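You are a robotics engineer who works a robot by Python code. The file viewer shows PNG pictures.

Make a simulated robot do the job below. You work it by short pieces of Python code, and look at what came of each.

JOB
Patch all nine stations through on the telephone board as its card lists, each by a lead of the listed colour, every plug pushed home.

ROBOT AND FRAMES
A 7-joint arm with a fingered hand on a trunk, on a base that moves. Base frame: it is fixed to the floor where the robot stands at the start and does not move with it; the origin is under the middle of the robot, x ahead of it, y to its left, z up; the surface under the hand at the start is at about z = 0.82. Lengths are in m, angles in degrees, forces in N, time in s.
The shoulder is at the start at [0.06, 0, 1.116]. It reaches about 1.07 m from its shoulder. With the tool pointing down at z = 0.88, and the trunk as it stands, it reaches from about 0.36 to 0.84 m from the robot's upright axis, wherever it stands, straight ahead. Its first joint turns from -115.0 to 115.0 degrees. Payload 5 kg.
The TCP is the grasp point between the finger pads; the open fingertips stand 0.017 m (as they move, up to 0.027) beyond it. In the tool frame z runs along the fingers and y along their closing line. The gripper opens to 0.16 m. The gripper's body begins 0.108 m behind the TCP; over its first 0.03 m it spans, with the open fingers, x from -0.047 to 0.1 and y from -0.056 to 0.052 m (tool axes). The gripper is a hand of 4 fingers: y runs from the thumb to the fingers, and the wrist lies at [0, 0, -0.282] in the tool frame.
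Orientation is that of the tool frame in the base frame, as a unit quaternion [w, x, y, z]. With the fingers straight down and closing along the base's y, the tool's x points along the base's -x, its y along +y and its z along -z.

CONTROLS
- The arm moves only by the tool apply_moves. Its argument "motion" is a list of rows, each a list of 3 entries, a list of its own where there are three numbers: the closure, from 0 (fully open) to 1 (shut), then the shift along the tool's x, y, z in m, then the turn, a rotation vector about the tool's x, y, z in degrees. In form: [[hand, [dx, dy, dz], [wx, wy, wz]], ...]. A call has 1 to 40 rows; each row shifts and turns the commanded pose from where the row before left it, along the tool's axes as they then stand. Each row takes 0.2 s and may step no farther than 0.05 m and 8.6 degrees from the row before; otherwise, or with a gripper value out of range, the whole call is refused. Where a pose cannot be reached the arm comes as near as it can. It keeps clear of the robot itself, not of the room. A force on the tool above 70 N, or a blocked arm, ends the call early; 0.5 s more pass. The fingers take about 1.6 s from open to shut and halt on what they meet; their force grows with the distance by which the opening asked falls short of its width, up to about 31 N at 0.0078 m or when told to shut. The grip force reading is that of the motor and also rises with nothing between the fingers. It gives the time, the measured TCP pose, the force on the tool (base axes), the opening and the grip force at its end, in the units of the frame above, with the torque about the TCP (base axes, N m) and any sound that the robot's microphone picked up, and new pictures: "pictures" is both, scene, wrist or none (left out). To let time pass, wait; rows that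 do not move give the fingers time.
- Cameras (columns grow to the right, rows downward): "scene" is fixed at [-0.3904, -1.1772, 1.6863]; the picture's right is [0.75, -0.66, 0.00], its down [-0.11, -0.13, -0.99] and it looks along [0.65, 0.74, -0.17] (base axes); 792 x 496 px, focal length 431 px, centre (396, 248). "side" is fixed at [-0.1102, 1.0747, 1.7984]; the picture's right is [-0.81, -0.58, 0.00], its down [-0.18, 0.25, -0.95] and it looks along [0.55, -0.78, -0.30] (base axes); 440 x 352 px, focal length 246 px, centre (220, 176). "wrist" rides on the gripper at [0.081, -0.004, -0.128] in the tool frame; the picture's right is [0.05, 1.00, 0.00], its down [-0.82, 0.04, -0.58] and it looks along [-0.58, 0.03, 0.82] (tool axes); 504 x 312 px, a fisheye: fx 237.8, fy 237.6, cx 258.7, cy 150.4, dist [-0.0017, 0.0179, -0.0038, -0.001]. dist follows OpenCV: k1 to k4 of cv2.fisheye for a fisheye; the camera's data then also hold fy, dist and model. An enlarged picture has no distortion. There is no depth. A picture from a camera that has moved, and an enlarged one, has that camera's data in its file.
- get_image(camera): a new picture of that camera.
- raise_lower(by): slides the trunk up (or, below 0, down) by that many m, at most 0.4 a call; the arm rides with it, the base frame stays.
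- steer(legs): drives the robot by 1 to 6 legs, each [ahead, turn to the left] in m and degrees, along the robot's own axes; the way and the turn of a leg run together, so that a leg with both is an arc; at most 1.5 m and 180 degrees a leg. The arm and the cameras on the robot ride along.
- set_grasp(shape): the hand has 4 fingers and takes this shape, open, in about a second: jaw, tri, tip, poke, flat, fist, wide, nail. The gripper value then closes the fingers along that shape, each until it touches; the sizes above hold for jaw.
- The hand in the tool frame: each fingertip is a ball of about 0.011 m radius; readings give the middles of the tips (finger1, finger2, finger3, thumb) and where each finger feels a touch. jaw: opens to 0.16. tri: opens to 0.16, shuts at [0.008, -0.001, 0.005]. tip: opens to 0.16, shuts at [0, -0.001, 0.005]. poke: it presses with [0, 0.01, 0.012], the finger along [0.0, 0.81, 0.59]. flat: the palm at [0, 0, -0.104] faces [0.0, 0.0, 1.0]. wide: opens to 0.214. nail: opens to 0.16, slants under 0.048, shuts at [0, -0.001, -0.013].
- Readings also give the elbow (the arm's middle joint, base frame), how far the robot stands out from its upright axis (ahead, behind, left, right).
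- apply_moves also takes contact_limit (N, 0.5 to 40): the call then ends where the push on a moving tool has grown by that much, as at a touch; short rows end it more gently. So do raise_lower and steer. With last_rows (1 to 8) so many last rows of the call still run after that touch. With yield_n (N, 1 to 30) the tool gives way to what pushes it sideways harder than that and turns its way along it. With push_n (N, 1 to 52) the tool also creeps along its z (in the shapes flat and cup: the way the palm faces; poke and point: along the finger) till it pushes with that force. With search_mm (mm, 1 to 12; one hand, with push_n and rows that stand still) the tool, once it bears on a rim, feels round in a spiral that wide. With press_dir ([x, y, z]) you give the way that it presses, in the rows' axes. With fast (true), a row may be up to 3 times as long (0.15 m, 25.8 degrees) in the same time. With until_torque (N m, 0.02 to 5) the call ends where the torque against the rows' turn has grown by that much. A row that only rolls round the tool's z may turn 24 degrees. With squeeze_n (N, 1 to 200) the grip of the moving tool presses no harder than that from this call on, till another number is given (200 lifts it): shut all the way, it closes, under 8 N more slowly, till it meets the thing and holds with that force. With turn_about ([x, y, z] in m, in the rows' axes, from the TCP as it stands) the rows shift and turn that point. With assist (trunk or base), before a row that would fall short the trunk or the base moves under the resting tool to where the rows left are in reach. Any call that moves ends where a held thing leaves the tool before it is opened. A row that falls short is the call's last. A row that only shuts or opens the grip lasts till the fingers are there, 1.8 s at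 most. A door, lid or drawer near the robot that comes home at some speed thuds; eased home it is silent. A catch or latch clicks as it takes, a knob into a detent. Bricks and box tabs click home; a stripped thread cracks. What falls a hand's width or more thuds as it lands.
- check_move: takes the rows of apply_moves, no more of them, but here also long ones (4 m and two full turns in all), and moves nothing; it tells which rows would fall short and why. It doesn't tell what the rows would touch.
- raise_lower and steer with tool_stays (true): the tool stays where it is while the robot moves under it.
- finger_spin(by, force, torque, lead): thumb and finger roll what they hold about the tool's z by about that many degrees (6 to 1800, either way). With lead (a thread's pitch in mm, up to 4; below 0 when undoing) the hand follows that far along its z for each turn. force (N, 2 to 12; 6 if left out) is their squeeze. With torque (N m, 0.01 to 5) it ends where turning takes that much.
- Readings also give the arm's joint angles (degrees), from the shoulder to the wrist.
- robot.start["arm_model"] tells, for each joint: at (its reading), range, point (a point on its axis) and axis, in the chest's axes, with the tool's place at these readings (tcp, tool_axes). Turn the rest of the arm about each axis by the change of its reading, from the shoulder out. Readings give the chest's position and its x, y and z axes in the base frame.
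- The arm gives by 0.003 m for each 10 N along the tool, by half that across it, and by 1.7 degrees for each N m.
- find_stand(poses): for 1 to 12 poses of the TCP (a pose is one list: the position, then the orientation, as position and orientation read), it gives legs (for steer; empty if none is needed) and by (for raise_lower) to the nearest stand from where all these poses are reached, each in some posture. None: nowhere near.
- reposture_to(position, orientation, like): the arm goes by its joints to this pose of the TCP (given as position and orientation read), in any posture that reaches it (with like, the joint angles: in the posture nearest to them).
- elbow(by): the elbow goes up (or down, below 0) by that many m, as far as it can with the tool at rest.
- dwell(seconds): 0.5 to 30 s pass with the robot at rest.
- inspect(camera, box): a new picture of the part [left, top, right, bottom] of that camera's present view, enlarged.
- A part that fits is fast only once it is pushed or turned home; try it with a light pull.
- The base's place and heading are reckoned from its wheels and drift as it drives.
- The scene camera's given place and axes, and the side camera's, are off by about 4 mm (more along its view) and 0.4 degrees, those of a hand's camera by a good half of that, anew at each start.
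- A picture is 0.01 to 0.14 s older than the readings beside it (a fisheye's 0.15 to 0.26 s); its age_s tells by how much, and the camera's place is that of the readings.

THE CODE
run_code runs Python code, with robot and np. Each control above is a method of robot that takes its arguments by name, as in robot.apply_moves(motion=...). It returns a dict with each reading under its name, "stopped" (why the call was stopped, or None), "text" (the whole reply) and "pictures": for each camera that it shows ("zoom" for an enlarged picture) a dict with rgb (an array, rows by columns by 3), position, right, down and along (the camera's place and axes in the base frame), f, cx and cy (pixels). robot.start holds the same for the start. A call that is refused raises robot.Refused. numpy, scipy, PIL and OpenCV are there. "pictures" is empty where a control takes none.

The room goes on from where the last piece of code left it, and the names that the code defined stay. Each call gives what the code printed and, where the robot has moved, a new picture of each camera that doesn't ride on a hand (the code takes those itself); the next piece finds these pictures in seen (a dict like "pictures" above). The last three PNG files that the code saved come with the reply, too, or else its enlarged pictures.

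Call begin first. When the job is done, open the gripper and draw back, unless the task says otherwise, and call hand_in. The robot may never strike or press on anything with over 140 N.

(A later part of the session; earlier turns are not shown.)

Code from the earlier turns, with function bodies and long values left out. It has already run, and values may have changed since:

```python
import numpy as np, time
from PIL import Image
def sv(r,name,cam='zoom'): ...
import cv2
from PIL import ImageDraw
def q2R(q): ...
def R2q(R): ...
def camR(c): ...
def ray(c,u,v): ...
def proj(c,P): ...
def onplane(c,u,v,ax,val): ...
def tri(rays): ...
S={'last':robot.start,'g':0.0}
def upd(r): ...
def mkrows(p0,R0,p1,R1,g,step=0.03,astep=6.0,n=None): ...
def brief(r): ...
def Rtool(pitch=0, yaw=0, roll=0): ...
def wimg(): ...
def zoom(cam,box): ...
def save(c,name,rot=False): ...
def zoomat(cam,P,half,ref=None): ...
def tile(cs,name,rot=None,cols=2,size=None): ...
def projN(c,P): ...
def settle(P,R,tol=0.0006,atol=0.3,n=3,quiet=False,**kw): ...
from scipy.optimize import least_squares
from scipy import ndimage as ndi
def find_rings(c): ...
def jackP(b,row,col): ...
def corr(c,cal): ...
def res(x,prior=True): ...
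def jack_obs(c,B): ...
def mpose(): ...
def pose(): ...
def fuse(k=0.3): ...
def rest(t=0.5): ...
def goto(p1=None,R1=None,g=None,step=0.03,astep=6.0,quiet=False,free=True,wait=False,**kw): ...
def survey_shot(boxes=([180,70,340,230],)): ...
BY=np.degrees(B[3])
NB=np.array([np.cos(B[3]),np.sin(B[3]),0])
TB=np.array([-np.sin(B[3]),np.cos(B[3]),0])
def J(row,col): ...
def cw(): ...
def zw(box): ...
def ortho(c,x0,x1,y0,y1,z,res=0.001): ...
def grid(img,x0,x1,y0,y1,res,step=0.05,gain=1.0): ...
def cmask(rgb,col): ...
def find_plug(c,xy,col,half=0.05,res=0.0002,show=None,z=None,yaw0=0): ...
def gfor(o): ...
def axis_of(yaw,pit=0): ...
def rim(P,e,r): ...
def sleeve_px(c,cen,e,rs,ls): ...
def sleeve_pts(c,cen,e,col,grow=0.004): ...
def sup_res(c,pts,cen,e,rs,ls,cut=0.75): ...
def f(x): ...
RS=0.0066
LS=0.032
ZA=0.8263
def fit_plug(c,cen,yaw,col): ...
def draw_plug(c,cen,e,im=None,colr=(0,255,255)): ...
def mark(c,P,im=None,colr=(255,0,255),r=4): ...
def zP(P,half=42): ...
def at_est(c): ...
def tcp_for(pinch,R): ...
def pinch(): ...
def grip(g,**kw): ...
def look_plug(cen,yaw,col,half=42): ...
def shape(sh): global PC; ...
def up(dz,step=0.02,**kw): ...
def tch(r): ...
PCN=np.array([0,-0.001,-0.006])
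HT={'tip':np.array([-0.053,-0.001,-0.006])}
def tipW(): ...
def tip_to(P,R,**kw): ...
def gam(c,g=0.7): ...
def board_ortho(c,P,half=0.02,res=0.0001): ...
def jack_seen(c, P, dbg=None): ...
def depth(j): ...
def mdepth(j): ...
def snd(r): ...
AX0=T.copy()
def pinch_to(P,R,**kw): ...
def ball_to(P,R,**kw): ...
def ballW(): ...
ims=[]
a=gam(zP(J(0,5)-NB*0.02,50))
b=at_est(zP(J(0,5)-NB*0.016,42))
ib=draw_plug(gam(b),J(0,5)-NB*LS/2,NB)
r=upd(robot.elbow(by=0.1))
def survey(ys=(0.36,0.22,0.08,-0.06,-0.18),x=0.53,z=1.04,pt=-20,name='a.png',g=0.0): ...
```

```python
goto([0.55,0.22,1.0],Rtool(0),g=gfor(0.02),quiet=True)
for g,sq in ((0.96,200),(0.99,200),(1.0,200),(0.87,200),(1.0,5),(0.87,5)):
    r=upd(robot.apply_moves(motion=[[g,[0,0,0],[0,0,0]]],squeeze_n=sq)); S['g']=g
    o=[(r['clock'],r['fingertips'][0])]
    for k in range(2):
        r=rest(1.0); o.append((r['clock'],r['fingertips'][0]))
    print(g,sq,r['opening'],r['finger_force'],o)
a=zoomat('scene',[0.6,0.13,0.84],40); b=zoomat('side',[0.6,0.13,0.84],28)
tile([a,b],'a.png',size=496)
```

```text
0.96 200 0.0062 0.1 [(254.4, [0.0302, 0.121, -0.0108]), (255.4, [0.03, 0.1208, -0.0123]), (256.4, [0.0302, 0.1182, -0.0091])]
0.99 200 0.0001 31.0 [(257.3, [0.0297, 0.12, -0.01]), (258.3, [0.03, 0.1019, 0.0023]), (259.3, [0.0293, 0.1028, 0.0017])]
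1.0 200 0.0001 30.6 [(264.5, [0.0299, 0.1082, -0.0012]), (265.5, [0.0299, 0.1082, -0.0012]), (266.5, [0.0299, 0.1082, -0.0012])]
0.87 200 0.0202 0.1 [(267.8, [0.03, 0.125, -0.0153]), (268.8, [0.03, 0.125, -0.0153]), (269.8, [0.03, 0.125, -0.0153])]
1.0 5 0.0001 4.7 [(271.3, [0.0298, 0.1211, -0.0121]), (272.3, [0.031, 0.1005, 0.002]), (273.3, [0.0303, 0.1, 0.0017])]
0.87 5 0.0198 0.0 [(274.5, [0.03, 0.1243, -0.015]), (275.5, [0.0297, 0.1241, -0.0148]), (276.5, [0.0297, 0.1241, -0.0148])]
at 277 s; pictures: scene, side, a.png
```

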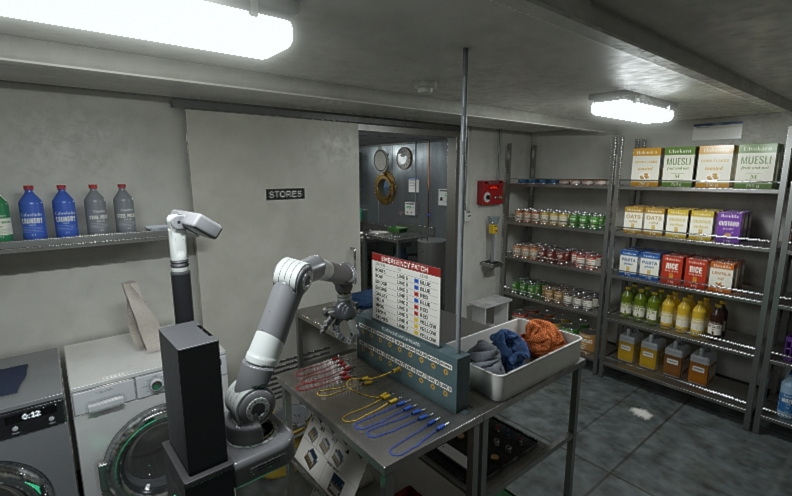

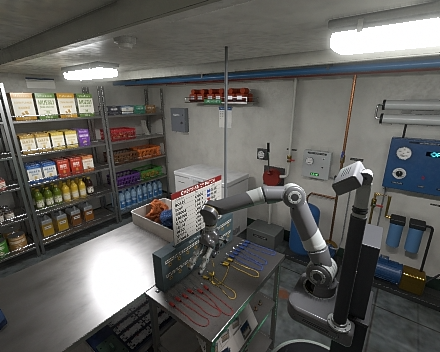

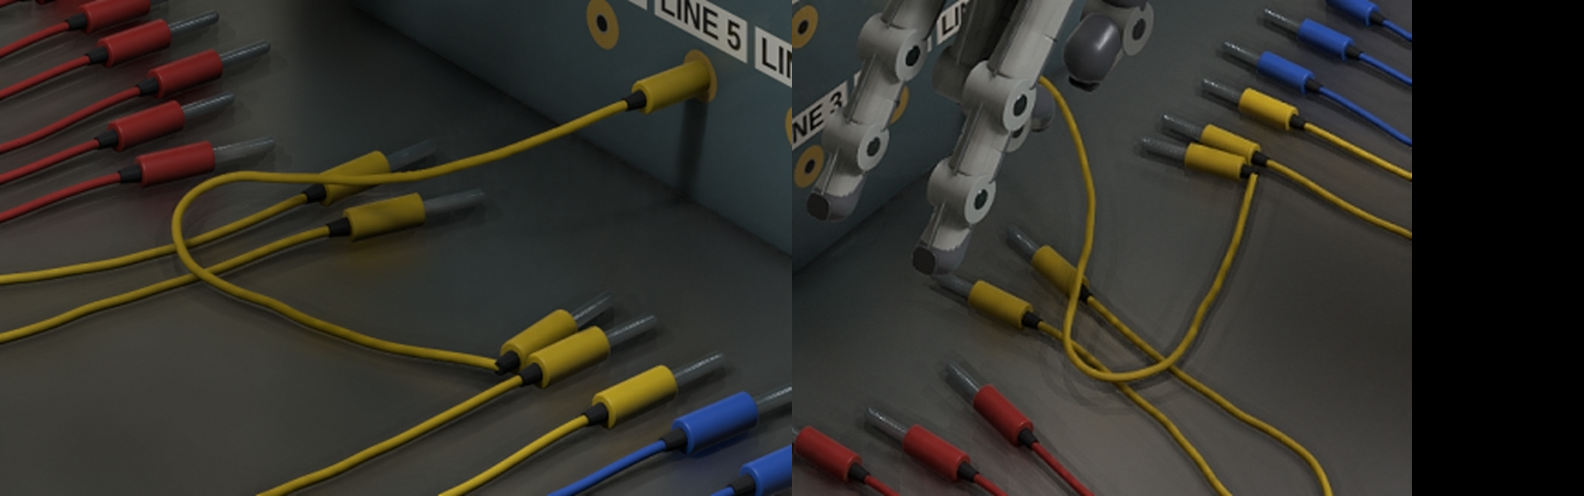

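```python
def touch_down(zmin_pinch,lim=2.5,step=0.001):
    p,R=pose(); P=pinch(); 
    r=goto(p+[0,0,zmin_pinch-P[2]],R,step=step,contact_limit=lim,free=False,quiet=True)
    if r['stopped']:
        pm,_=mpose(); S['p']=np.r_[p[:2],pm[2]]; S['R']=R
    return r
def goto(p1=None,R1=None,g=None,step=0.03,astep=6.0,quiet=False,free=True,wait=False,**kw):
    p0,R0=pose()
    if p1 is None:p1=p0
    if R1 is None:R1=R0
    if g is None:g=S['g']
    S['g']=g; p1=np.array(p1,float)
    rows=mkrows(p0,R0,p1,R1,g,step,astep)
    for i in range(0,len(rows),40):
        r=upd(robot.apply_moves(motion=rows[i:i+40],**kw))
        if snd(r): print('   SOUND',snd(r)); S.setdefault('sounds',[]).append((r['clock'],snd(r)))
        if r['stopped']: break
    if r['stopped'] or 'push_n' in kw or 'yield_n' in kw: S['p'],S['R']=mpose()
    else: S['p'],S['R']=p1,R1.copy()
    if wait: rest()
    if free and not r['stopped']: fuse()
    if not quiet or (r['stopped'] and 'contact_limit' not in kw): print(brief(r))
    return r
def rest(t=0.5):
    r=upd(robot.dwell(seconds=t))
    if snd(r): print('   SOUND',snd(r)); S.setdefault('sounds',[]).append((r['clock'],snd(r)))
    return r
def hover(P,R,z=0.87,zs=None):
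    # go up, across, and down to the pinch height z
    p=pinch(); zs=max(z,0.95) if zs is None else zs
    if np.linalg.norm(p[:2]-np.array(P[:2]))>0.03:
        if p[2]<zs-0.005: pinch_to(np.r_[p[:2],zs],pose()[1],quiet=True)
        pinch_to(np.r_[P[:2],zs],R,quiet=True)
    return pinch_to(np.r_[P[:2],z],R,quiet=True,wait=True)
shape('tip'); grip(gfor(0.008),squeeze_n=5)
R=Rtool(0,0,0)
hover([0.415,-0.006],R,0.86); print(S['last']['joint angles'],S['last']['elbow'])
c=at_est(cw0:=wimg()); im=mark(c,np.r_[pinch()[:2],0.82])
pinch_to([0.415,-0.006,0.842],R,quiet=True)
r=touch_down(0.828); print(brief(r),tch(r)); up(0.0008,free=False); rest()
im2=cw()
tile([im,im2,zoomat('scene',pinch(),40)],'a.png',rot=[1,1,0],size=400,cols=3)
```

```text
grip p=[0.5515 0.2203 1.0007] f=[-0.6 -0.5 -0.6] open=0.0088 ff=0.1 stop=None None [[-0.0003, 0.0136, 0.0065], [-0.0001, -0.0177, 0.0041]]
[21.7, 1.7, 21.4, 134.3, -14.8, 51.4, -102.8] [0.1101, -0.0067, 1.4023]
p=[ 0.4154 -0.0061  0.8386] f=[0.1 0.4 0.5] open=0.0081 ff=0.1 stop=stopped in row 12: the force on the tool changed by as much as was asked; the commanded pose now lies on the row's line, as far along as the tool got [None, None, None, [0.0002, -0.0201, 0.019]]
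at 290 s; pictures: scene, side, a.png
```

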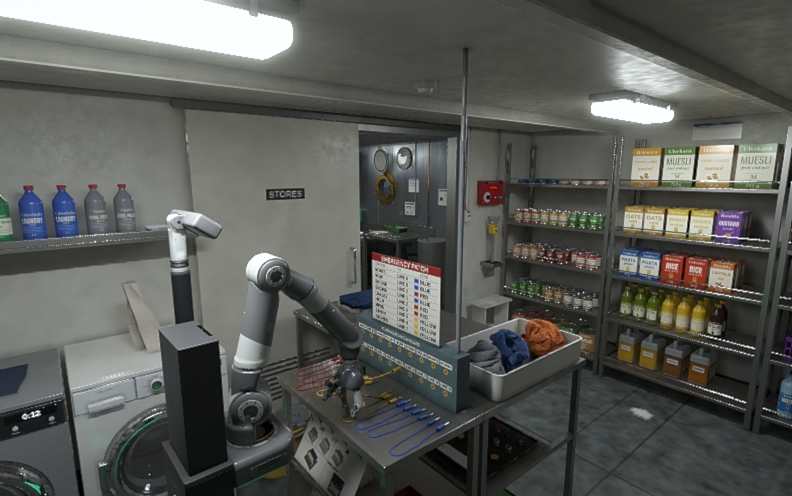

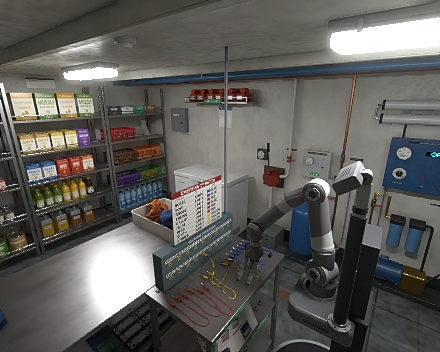

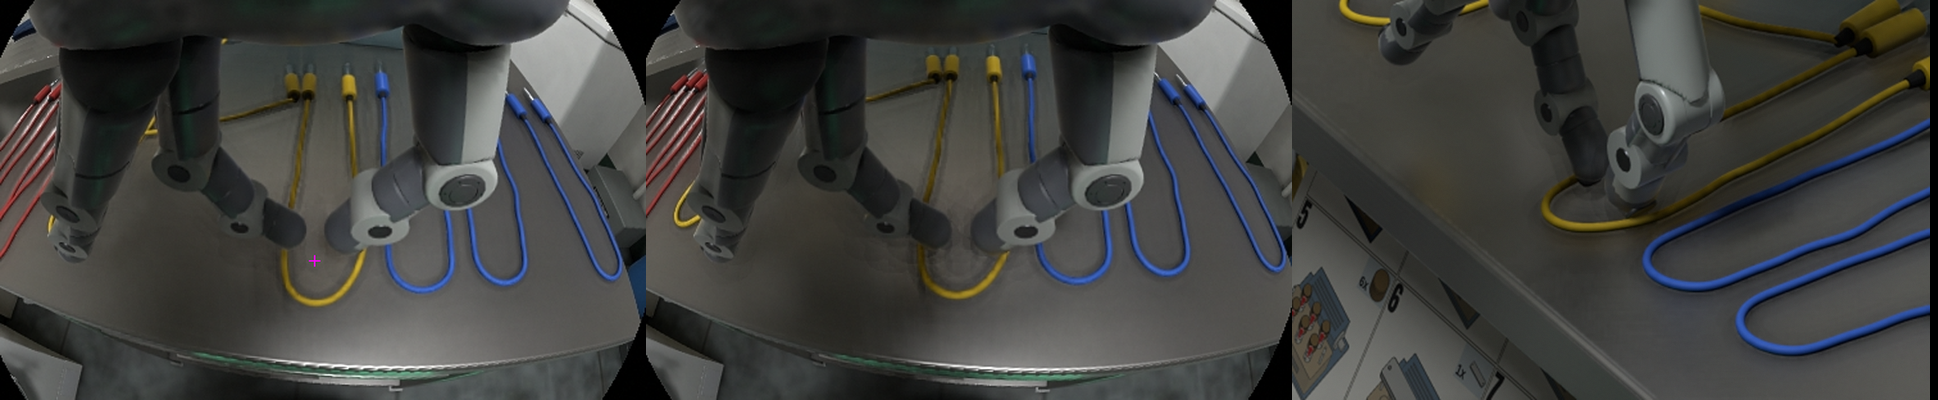

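```python
p0,R0=pose()
print(robot.check_move(motion=mkrows(p0,R0,p0+[-0.085,0,0],R0,S['g'],n=4))['text'])
r=goto(p0+[-0.045,0,0],step=0.005,free=False,wait=True); a=cw()
r=goto(p0+[-0.075,0,0],step=0.005,free=False,wait=True); b=cw(); print(r['joint angles'])
tile([a,b,zoomat('scene',pinch()+[0.1,0,0],60)],'a.png',rot=[1,1,0],size=400,cols=3)
```

```text
would fall short: row 4 (row 4: joint 4 at its end (1 is at the shoulder); short by 0.007 m and 0.0 degrees; the last pose is in reach with the trunk moved by -0.05 m; with assist the robot looks for a place from which the rows are in reach)
fingertips at the last pose, as now bent (base frame): [[0.301, 0.117, 0.855], [0.331, 0.007, 0.833], [0.361, 0.117, 0.855], [0.331, -0.025, 0.836]]
p=[ 0.371  -0.008   0.8405] f=[-0.5 -1.1  1.5] open=0.0080 ff=0.0 stop=None
p=[ 0.34   -0.008   0.8388] f=[ 0.8 -0.3 -0.4] open=0.0095 ff=0.1 stop=None
[21.9, -5.2, 19.7, 146.5, -8.8, 45.1, -106.2]
at 295 s; pictures: scene, side, a.png
```

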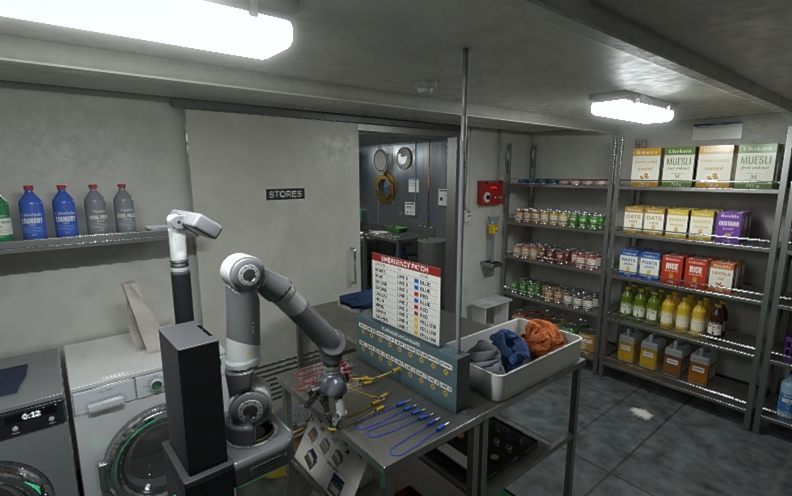

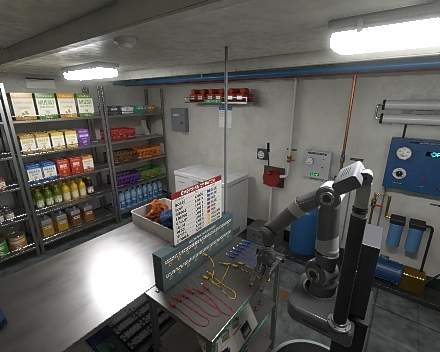

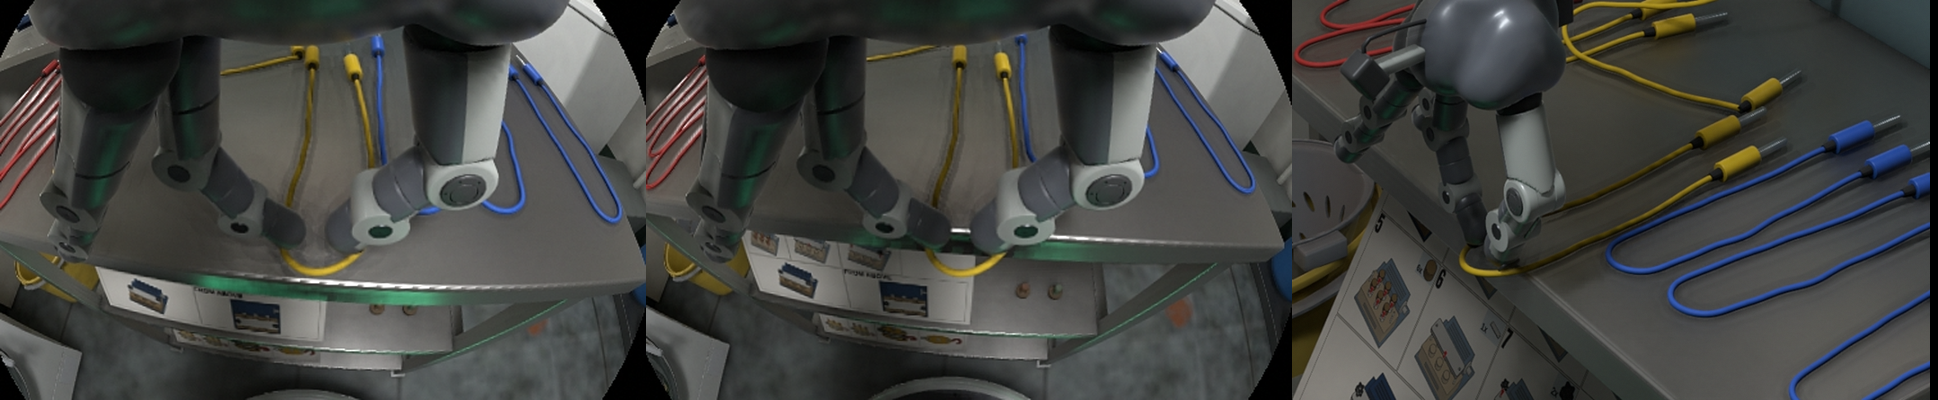

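```python
def top_view(xy,half=0.09,z=0.93,name=None,res=0.0003,yawh=0,move=True):
    # look from above at a place on the table
    if move: hover([xy[0]+0.05,xy[1]],Rtool(0,yawh),z)
    P=np.r_[xy[:2],ZA]; c=at_est(zP(P,90)); w=at_est(wimg())
    ext=(xy[0]-half,xy[0]+half,xy[1]-half*1.5,xy[1]+half*1.5)
    a=ortho(w,*ext,ZA,res); b=ortho(c,*ext,ZA,res); m=ndi.binary_erosion(b.sum(-1)>0,iterations=3); a[m]=b[m]
    im=grid(gam({'rgb':a},0.8)['rgb'],*ext,res,step=0.02)
    if name: im.save(name)
    return im,c
goto(pose()[0]+[0.006,0,0.004],quiet=True); up(0.04)
grip(gfor(0.07))
im,c=top_view([0.585,0.03],name='a.png',z=0.94)
```

```text
grip p=[ 0.3445 -0.0084  0.8846] f=[-0.1  0.3  0.2] open=0.0703 ff=0.0 stop=None None [[-0.0006, 0.0463, 0.0064], [-0.0008, -0.0479, 0.0048]]
at 301 s; pictures: scene, side, a.png
```

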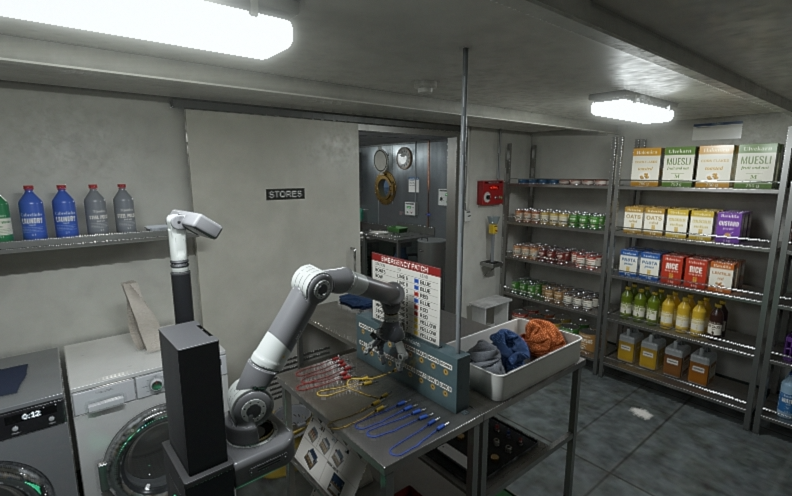

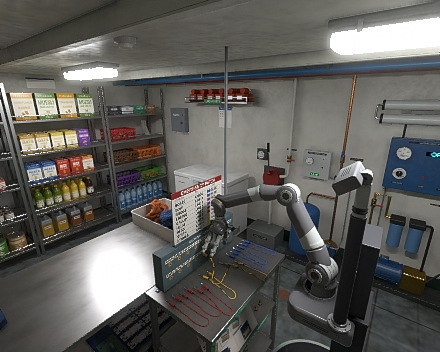

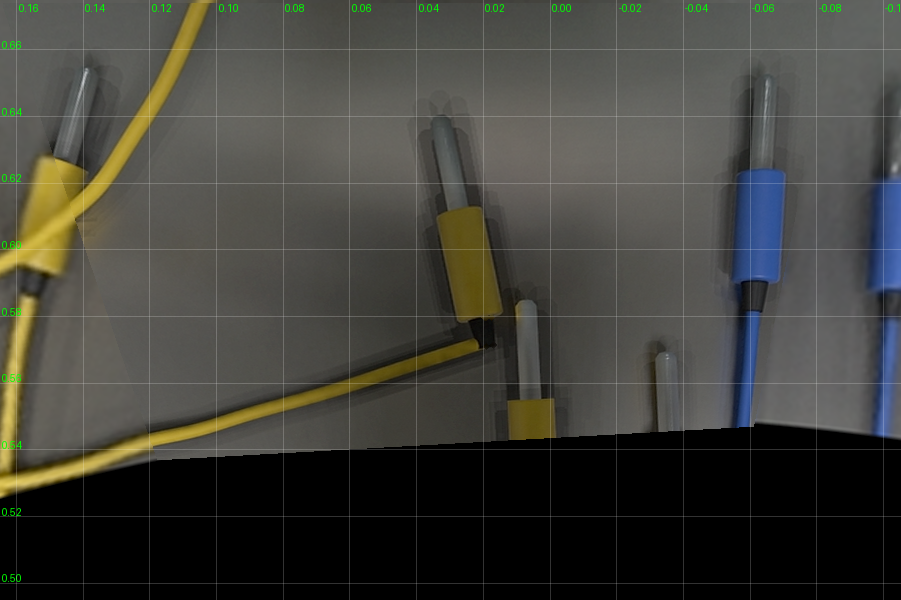

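```python
def drag(cen,yaw,col,to,toyaw,off=0.0,look=True,op=0.021,via=None):
    cen=np.r_[cen[:2],ZA]; ims=[]
    if S['last']['shape']!='tip':
        if pinch()[2]<0.93: up(0.93-pinch()[2])
        shape('tip')
    grip(gfor(op),squeeze_n=3)
    R=Rtool(0,yaw,0)
    hover(cen+axis_of(yaw)*off,R,0.86)
    if look:
        cen,yaw,im,c=look_plug(cen,yaw,col); ims.append(im); R=Rtool(0,yaw,0)
    gp=cen+axis_of(yaw)*off
    pinch_to(np.r_[gp[:2],0.843],R,quiet=True,step=0.01)
    r=touch_down(0.828); print('down',mpose()[0],tch(r))
    up(0.0015,free=False); ims.append(cw())
    r=grip(1.0,squeeze_n=3)
    z=pinch()[2]
    for t_,y_ in (via or [])+[(to,toyaw)]:
        r=pinch_to(np.r_[np.array(t_[:2])+axis_of(y_)[:2]*off,z],Rtool(0,y_,0),step=0.006,astep=4,free=False,contact_limit=8)
    rest(); ims.append(cw())
    grip(gfor(op)); up(0.025,wait=True); ims.append(cw())
    return ims
ims=drag([0.596,0.0245],10,'y',[0.616,0.028],24,off=0.005)
tile(ims,'a.png',rot=[1]*4,size=400)
```

```text
grip p=[0.6357 0.0281 0.9441] f=[ 0.4 -0.1  0.3] open=0.0226 ff=0.1 stop=None None [[0.0001, 0.0201, 0.0053], [-0.0007, -0.0242, 0.0035]]
plug [0.5945 0.0237 0.8263] 13.4 7.81
down [0.5984 0.0223 0.8384] None
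grip p=[0.5999 0.0229 0.8413] f=[-0.4  0.1  1.9] open=0.0037 ff=3.1 stop=None [None, [0.0004, 0.0042, 0.011], None, [0.0006, -0.0071, 0.0103]] [[0.0011, 0.0121, 0.0072], [-0.0002, -0.0163, 0.0053]]
p=[0.6192 0.0286 0.8418] f=[ 0.7 -0.3  2.5] open=0.0031 ff=3.6 stop=None
grip p=[0.62   0.0275 0.8401] f=[-0.3 -0.6  0.4] open=0.0217 ff=0.0 stop=None None [[-0.0005, 0.0216, 0.0061], [0.0004, -0.0241, 0.0042]]
at 316 s; pictures: scene, side, a.png
```

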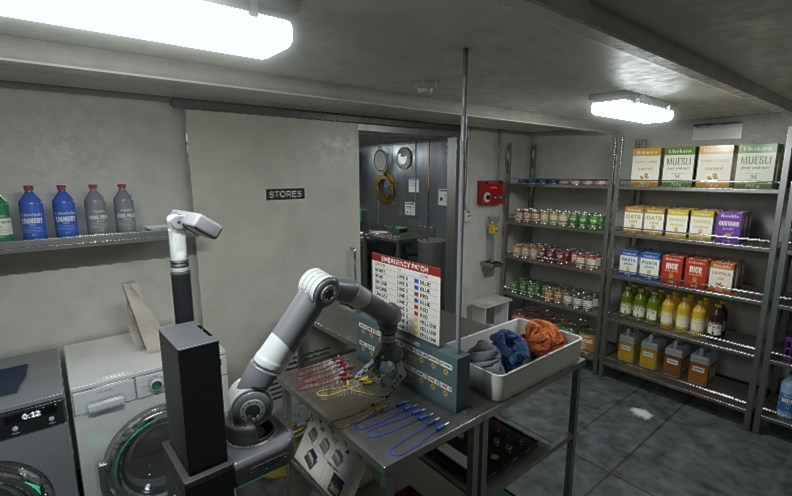

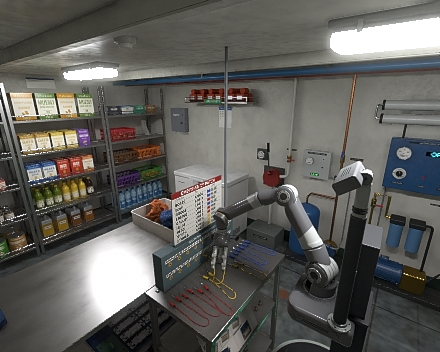

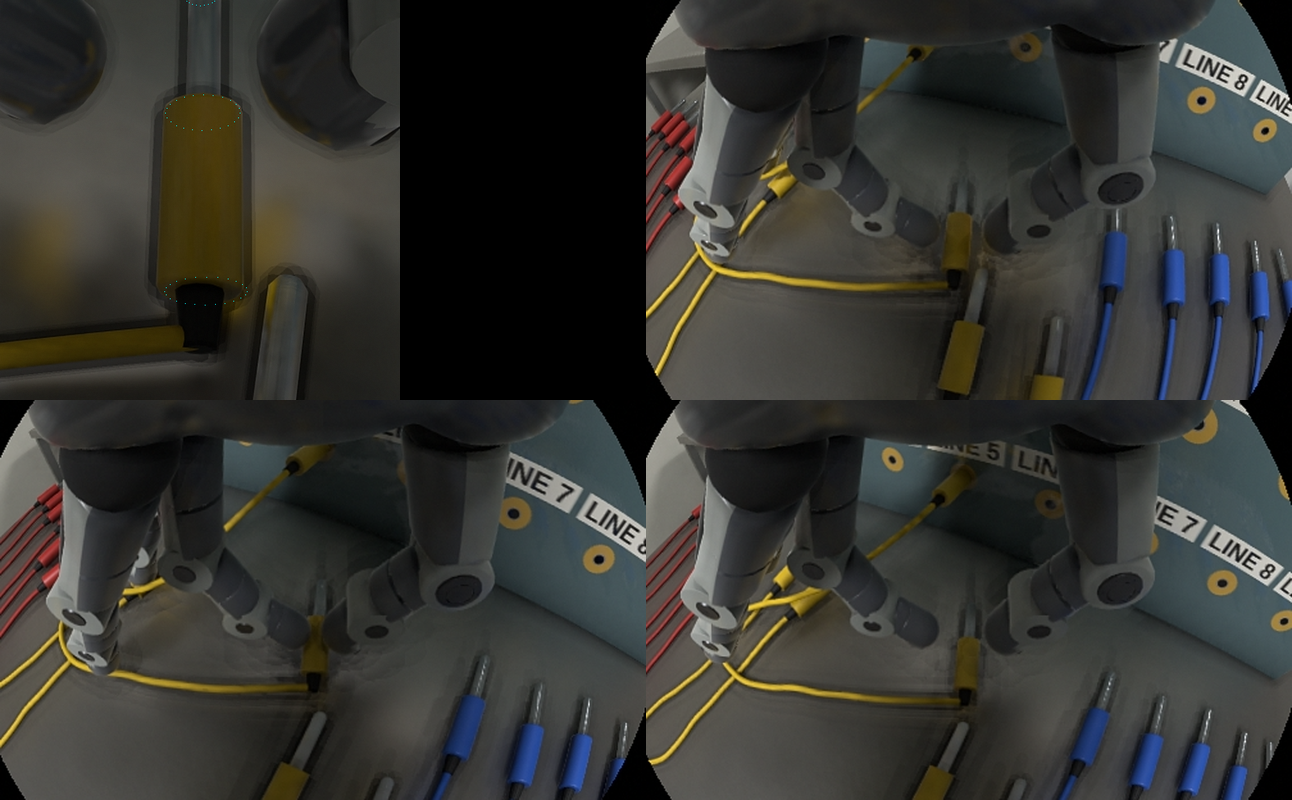

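```python
def inhand_pic(half=60):
    p,R=pose(); cenH=p+R@H['cen']; eH=R@H['e']
    b=at_est(zP(cenH+eH*0.012,half)); return draw_plug(gam(b),cenH,eH),b
H={}
def pick(cen,yaw,col,pt=6,roll=1.5,op=0.021,back=0.009,lift=0.03,look=True,dy=0.0,stop=False):
    cen=np.r_[cen[:2],ZA]; ims=[]
    if S['last']['shape']!='nail':
        if pinch()[2]<0.93: up(0.93-pinch()[2])
        shape('nail')
    if abs(S['last']['opening']-op)>0.002: grip(gfor(op),squeeze_n=5)
    R=Rtool(pt,yaw,roll)
    hover(cen-axis_of(yaw)*back,R,0.856)
    if look:
        cen,yaw,im,c=look_plug(cen,yaw,col); R=Rtool(pt,yaw,roll)
    gp=cen-axis_of(yaw)*back+R[:,1]*dy
    pinch_to(np.r_[gp[:2],0.836],R,quiet=True,step=0.008,wait=True)
    c=at_est(zP(cen))
    if look:
        cen2,yaw2,e_=fit_plug(c,cen,yaw,col); print('low look',(cen2-cen)*1000,round(yaw2-yaw,1),round(e_,1))
        if np.linalg.norm(cen2-cen)<0.004: cen=cen2
    im=draw_plug(gam(c),cen,axis_of(yaw)); mark(c,np.r_[pinch()[:2],ZA],im); ims.append(im)
    gp=cen-axis_of(yaw)*back+R[:,1]*dy
    pinch_to(np.r_[gp[:2],0.834],R,quiet=True,free=False)
    r=touch_down(0.821,lim=3); print('down',mpose()[0],r['force'],tch(r))
    ims.append(cw())
    H.update(cenW=cen,yawW=yaw,R=R,col=col,back=back)
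    if stop or mpose()[0][2]>0.8240: print('NOT CLOSED'); return ims
    return ims+close_lift(lift)
def close_lift(lift=0.03):
    R=H['R']
    r=grip(1.0,squeeze_n=5,push_n=3); pm,_=mpose(); S['p']=np.r_[S['p'][:2],pm[2]]
    H['cen']=R.T@(axis_of(H['yawW'])*H['back'])+PCN; H['e']=R.T@axis_of(H['yawW'])
    r=up(lift,step=0.006,wait=True); print('lifted',brief(r),tch(r))
    if r['stopped'] or r['opening']<0.003: print('LOST'); return [cw()]
    r=grip(1.0,squeeze_n=18); rest()
    im,b=inhand_pic(); return [im,cw()]
ims=pick([0.616,0.028],24,'y')
tile(ims,'a.png',rot=[1]*4,size=480)
```

```text
grip p=[0.6219 0.027  0.9368] f=[ 0.1 -0.3 -0.3] open=0.0219 ff=0.1 stop=None None [[-0.0001, 0.0217, -0.0128], [0.0001, -0.0241, -0.0139]]
plug [0.6164 0.0221 0.8263] 23.4 2.5
low look [ 1.9213 -0.7353  0.    ] -0.3 2.2
down [0.6093 0.0181 0.8204] [-0.9, 0.3, 0.5] [None, None, None, [0.0064, -0.016, -0.0009]]
grip p=[0.6086 0.0208 0.8203] f=[-1.3  1.2  4.7] open=0.0079 ff=5.4 stop=None [[0.0308, 0.1158, 0.0011], [-0.0003, 0.0044, -0.009], None, [0.0001, -0.0081, -0.0106]] [[-0.0002, 0.0128, -0.0117], [0.0007, -0.0182, -0.0138]]
lifted p=[0.6097 0.0191 0.8473] f=[ 0.7 -0.2 -0.8] open=0.0079 ff=4.8 stop=None [None, [0.0004, 0.0056, -0.01], None, [0.0003, -0.0078, -0.0096]]
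grip p=[0.6096 0.019  0.847 ] f=[-0.2  0.4  0.3] open=0.0065 ff=17.7 stop=None [None, [-0.0005, 0.0048, -0.0105], None, [0.0009, -0.0073, -0.0112]] [[-0.0004, 0.0117, -0.0128], [0.0006, -0.0172, -0.0133]]
at 333 s; pictures: scene, side, a.png
```

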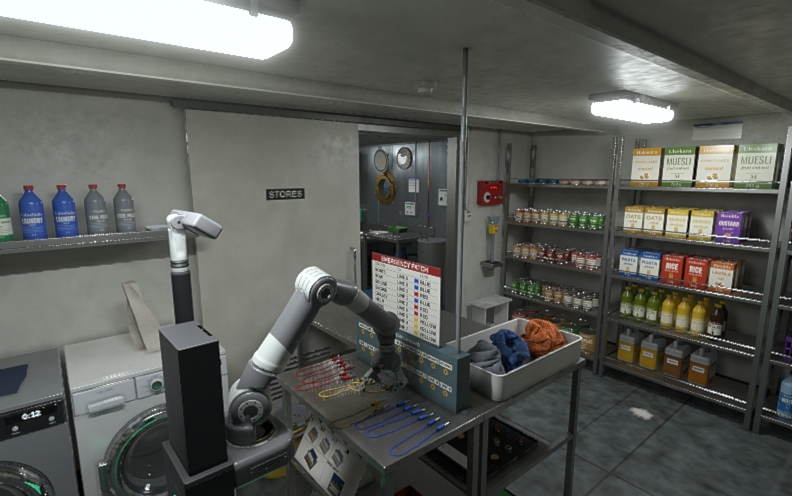

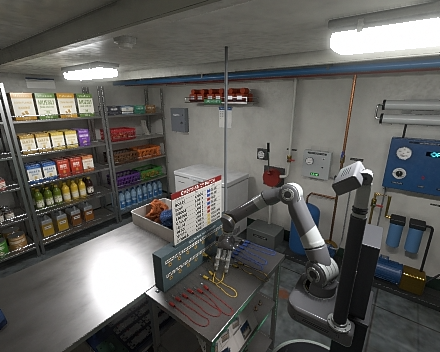

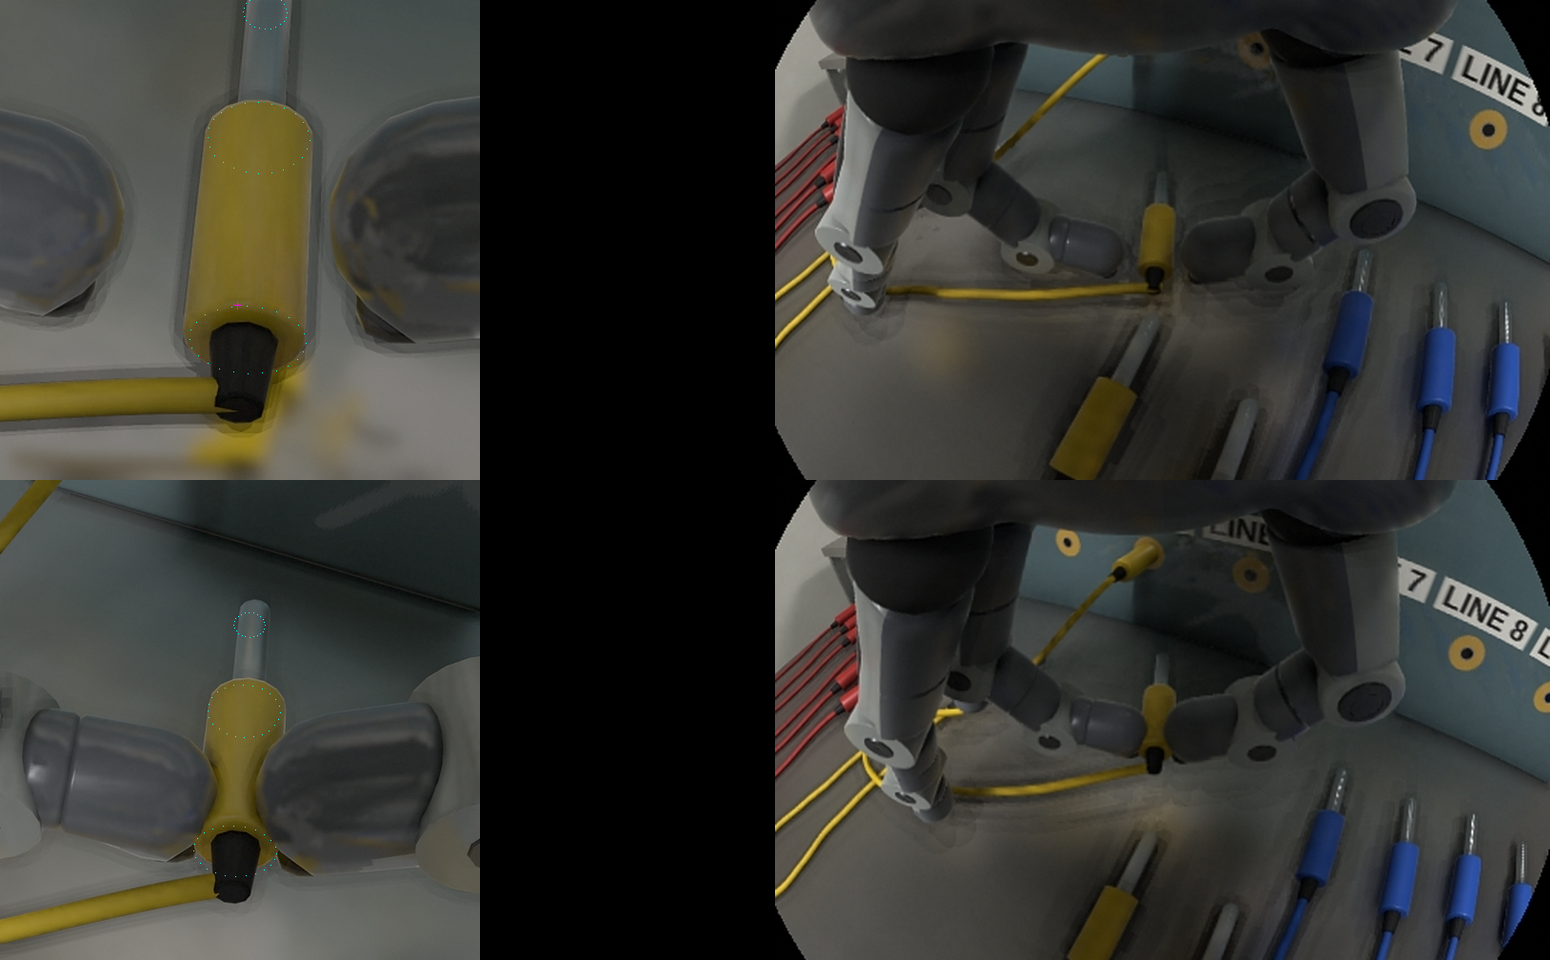

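```python
def fit_inhand(verbose=True):
    p,R=pose(); b=at_est(zP(p+R@(H['cen']+H['e']*0.012),55))
    m=cmask(b['rgb'],H['col']).astype(np.uint8); m=cv2.morphologyEx(m,cv2.MORPH_OPEN,np.ones((5,5),np.uint8))
    e0=H['e']; y0=np.degrees(np.arctan2(e0[1],-e0[0])); p0=np.degrees(np.arcsin(e0[2]))
    def mod(x):
        e=np.array([-np.cos(np.radians(x[2]))*np.cos(np.radians(x[3])),np.sin(np.radians(x[2]))*np.cos(np.radians(x[3])),np.sin(np.radians(x[3]))])
        return np.array([0,x[1],PCN[2]])+e*x[0],e
    x=np.array([(H['cen']-PCN)@e0,PCN[1],y0,p0])
    for grow in (0.0035,0.0015):
        cen,e=mod(x); reg=np.zeros_like(m)
        cv2.fillConvexPoly(reg,cv2.convexHull(sleeve_px(b,p+R@cen,R@e,RS+grow*0.6,LS+2*grow).astype(np.int32)),1)
        vs,us=np.nonzero(m&reg); pts=np.stack([us,vs],1).astype(float)
        def f(x):
            cen,e=mod(x); return np.r_[sup_res(b,pts,p+R@cen,R@e,RS,LS,cut=0.6),(x[3]-p0)*1.5,(x[2]-y0)*0.5]
        s=least_squares(f,x,x_scale=[.001,.001,1,1],loss='soft_l1'); x=s.x
    H['cen'],H['e']=mod(x); HT['tip']=H['cen']+H['e']*(LS/2+0.030); H['fwd']=x[0]; H['pit']=x[3]; H['yaw']=x[2]
    if verbose: print('in hand: fwd %.1f y %.1f yaw %.1f pitch %.1f rms %.1f'%(x[0]*1000,x[1]*1000,x[2],x[3],s.fun.std()))
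    im=draw_plug(gam(b),p+R@H['cen'],R@H['e']); mark(b,tipW(),im); return im
def R_ins(roll,dp=1.5,dy=1.0): return Rtool(H['pit']+dp,BY-H['yaw']+dy,roll)
def line_up(j,roll=8,d=0.014):
    R=R_ins(roll); H['roll']=roll; H['j']=j
    r=tip_to(J(*j)-NB*d,R,step=0.012,wait=True,quiet=True)
    r=tip_to(J(*j)-NB*d,R,step=0.012,wait=True,quiet=True)
    im0=fit_inhand()
    c=at_est(zP(tipW()+NB*0.007,42)); dbg=[]
    try: Jq,rad,n=jack_seen(c,J(*j),dbg)
    except Exception as ex: Jq,rad,n=J(*j),0,0
    print('jack seen',(Jq-J(*j))*1000,round(rad*1000,2),n,brief(r),r['joint angles'])
    if n<25 or abs(rad-0.0112)>0.0006: print('RING DOUBTFUL'); Jq=J(*j)
    H['T']=Jq+[0,0,0.0003]
    im=mark(c,tipW(),Image.fromarray(gam(c)['rgb']).copy()); mark(c,Jq,im,(0,255,0))
    return [im0,im,cw()]
im=fit_inhand()
pinch_to([0.60,0.04,0.93],Rtool(6,10,6),step=0.012,quiet=True)
pinch_to([0.61,0.17,0.965],Rtool(6,0,8),step=0.012,quiet=True)
pinch_to([0.635,0.27,0.965],Rtool(6,0,8),step=0.012,quiet=True)
ims=line_up((1,2))
tile([im]+ims,'a.png',rot=[1]*4,size=480)
save(zoomat('side',[0.65,0.2,0.95],50),'b.png')
```

```text
in hand: fwd 7.2 y 0.1 yaw -5.0 pitch -3.7 rms 3.8
in hand: fwd 9.6 y -1.3 yaw -0.8 pitch 3.7 rms 1.3
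jack seen [0.0186 0.5091 0.1727] 11.25 90 p=[0.6633 0.2776 0.9577] f=[ 0.8 -0.6 -0.5] open=0.0061 ff=17.9 stop=None [-6.2, 40.5, 26.6, 65.9, -35.7, 90.3, -91.7]
at 342 s; pictures: scene, side, a.png, b.png
```

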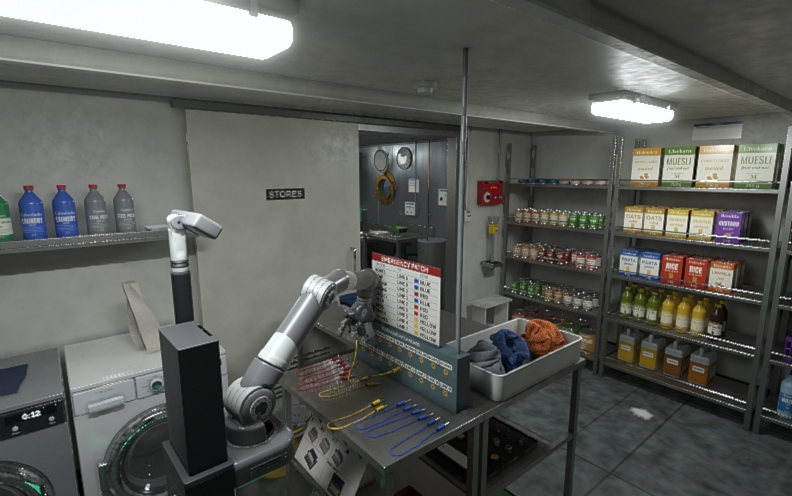

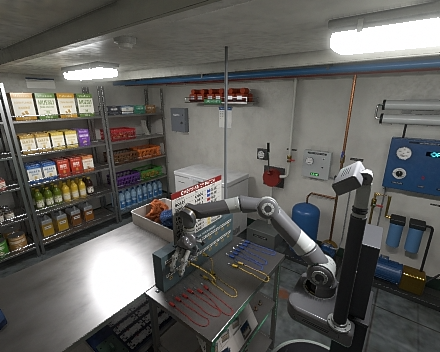

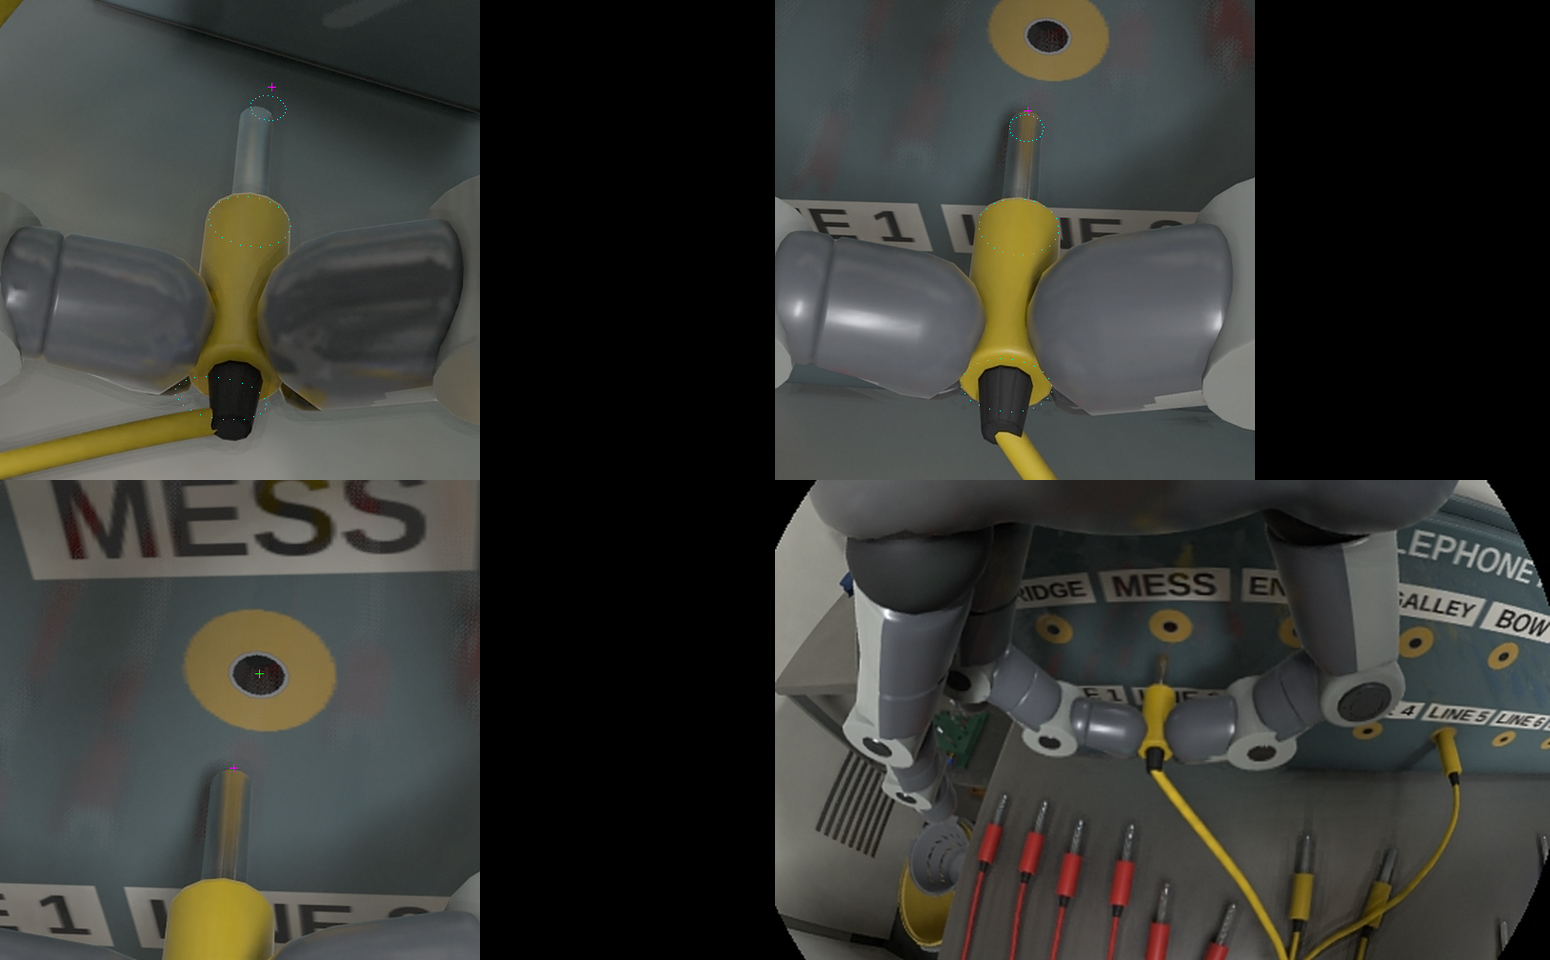

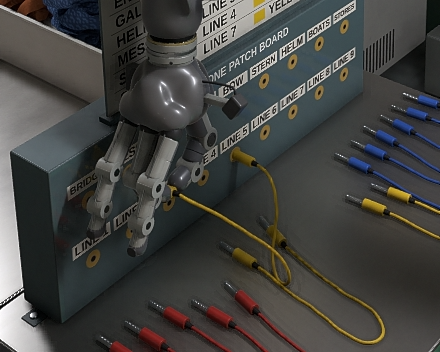

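```python
def fit_inhand(verbose=True):
    p,R=pose(); x0=H['prior']
    def mod(x):
        e=np.array([-np.cos(np.radians(x[2]))*np.cos(np.radians(x[3])),np.sin(np.radians(x[2]))*np.cos(np.radians(x[3])),np.sin(np.radians(x[3]))])
        return np.array([0,x[1],PCN[2]])+e*x[0],e
    x=np.array(x0,float); cen,e=mod(x)
    b=at_est(zP(p+R@(cen+e*0.012),55))
    m=cmask(b['rgb'],H['col']).astype(np.uint8); m=cv2.morphologyEx(m,cv2.MORPH_OPEN,np.ones((5,5),np.uint8))
    for grow in (0.0035,0.001):
        cen,e=mod(x); reg=np.zeros_like(m)
        cv2.fillConvexPoly(reg,cv2.convexHull(sleeve_px(b,p+R@(cen+e*grow*0.5),R@e,RS+grow*0.6,LS+grow).astype(np.int32)),1)
        vs,us=np.nonzero(m&reg); pts=np.stack([us,vs],1).astype(float)
        def f(x):
            cen,e=mod(x); return np.r_[sup_res(b,pts,p+R@cen,R@e,RS,LS,cut=0.6),(x[3]-x0[3])*1.5,(x[2]-x0[2])*0.7]
        s=least_squares(f,x,x_scale=[.001,.001,1,1],loss='soft_l1'); x=s.x
    H['cen'],H['e']=mod(x); HT['tip']=H['cen']+H['e']*(LS/2+0.030); H['fwd']=x[0]; H['pit']=x[3]; H['yaw']=x[2]
    if verbose: print('in hand: fwd %.1f y %.1f yaw %.1f pitch %.1f rms %.1f'%(x[0]*1000,x[1]*1000,x[2],x[3],s.fun.std()))
    im=draw_plug(gam(b),p+R@H['cen'],R@H['e']); mark(b,tipW(),im); return im
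H['prior']=[0.009,-0.001,0,6]
fit_inhand()
ims=line_up((1,2))
def enter(depth=0.009,lim=4):
    R=pose()[1]; T=H['T']
    tip_to(T-NB*0.004,R,step=0.004,free=False,quiet=True)
    r=tip_to(T+NB*depth,R,step=0.001,contact_limit=lim,free=False,quiet=True); st=r['stopped']
    r=rest(); print('enter: stop',bool(st),'f',r['force'],'m',r['moment'],'depth %.1f'%(mdepth(H['j'])*1000))
    return st,gam(zP(T-NB*0.015,50))
st,im=enter()
tile(ims[:2]+[im],'a.png',rot=[1]*3,size=480,cols=3)
```

```text
in hand: fwd 9.7 y -1.3 yaw -0.8 pitch 4.2 rms 0.4
in hand: fwd 9.6 y -1.3 yaw -0.7 pitch 3.7 rms 0.6
jack seen [-0.0021 -0.0563  1.3188] 11.18 90 p=[0.6609 0.2791 0.9568] f=[ 0.5 -0.4  0. ] open=0.0061 ff=18.3 stop=None [-5.3, 33.7, 26.6, 77.5, -31.7, 74.3, -79.1]
enter: stop False f [0.0, 0.3, -1.2] m [0.03, -0.02, -0.01] depth 8.3
at 349 s; pictures: scene, side, a.png
```

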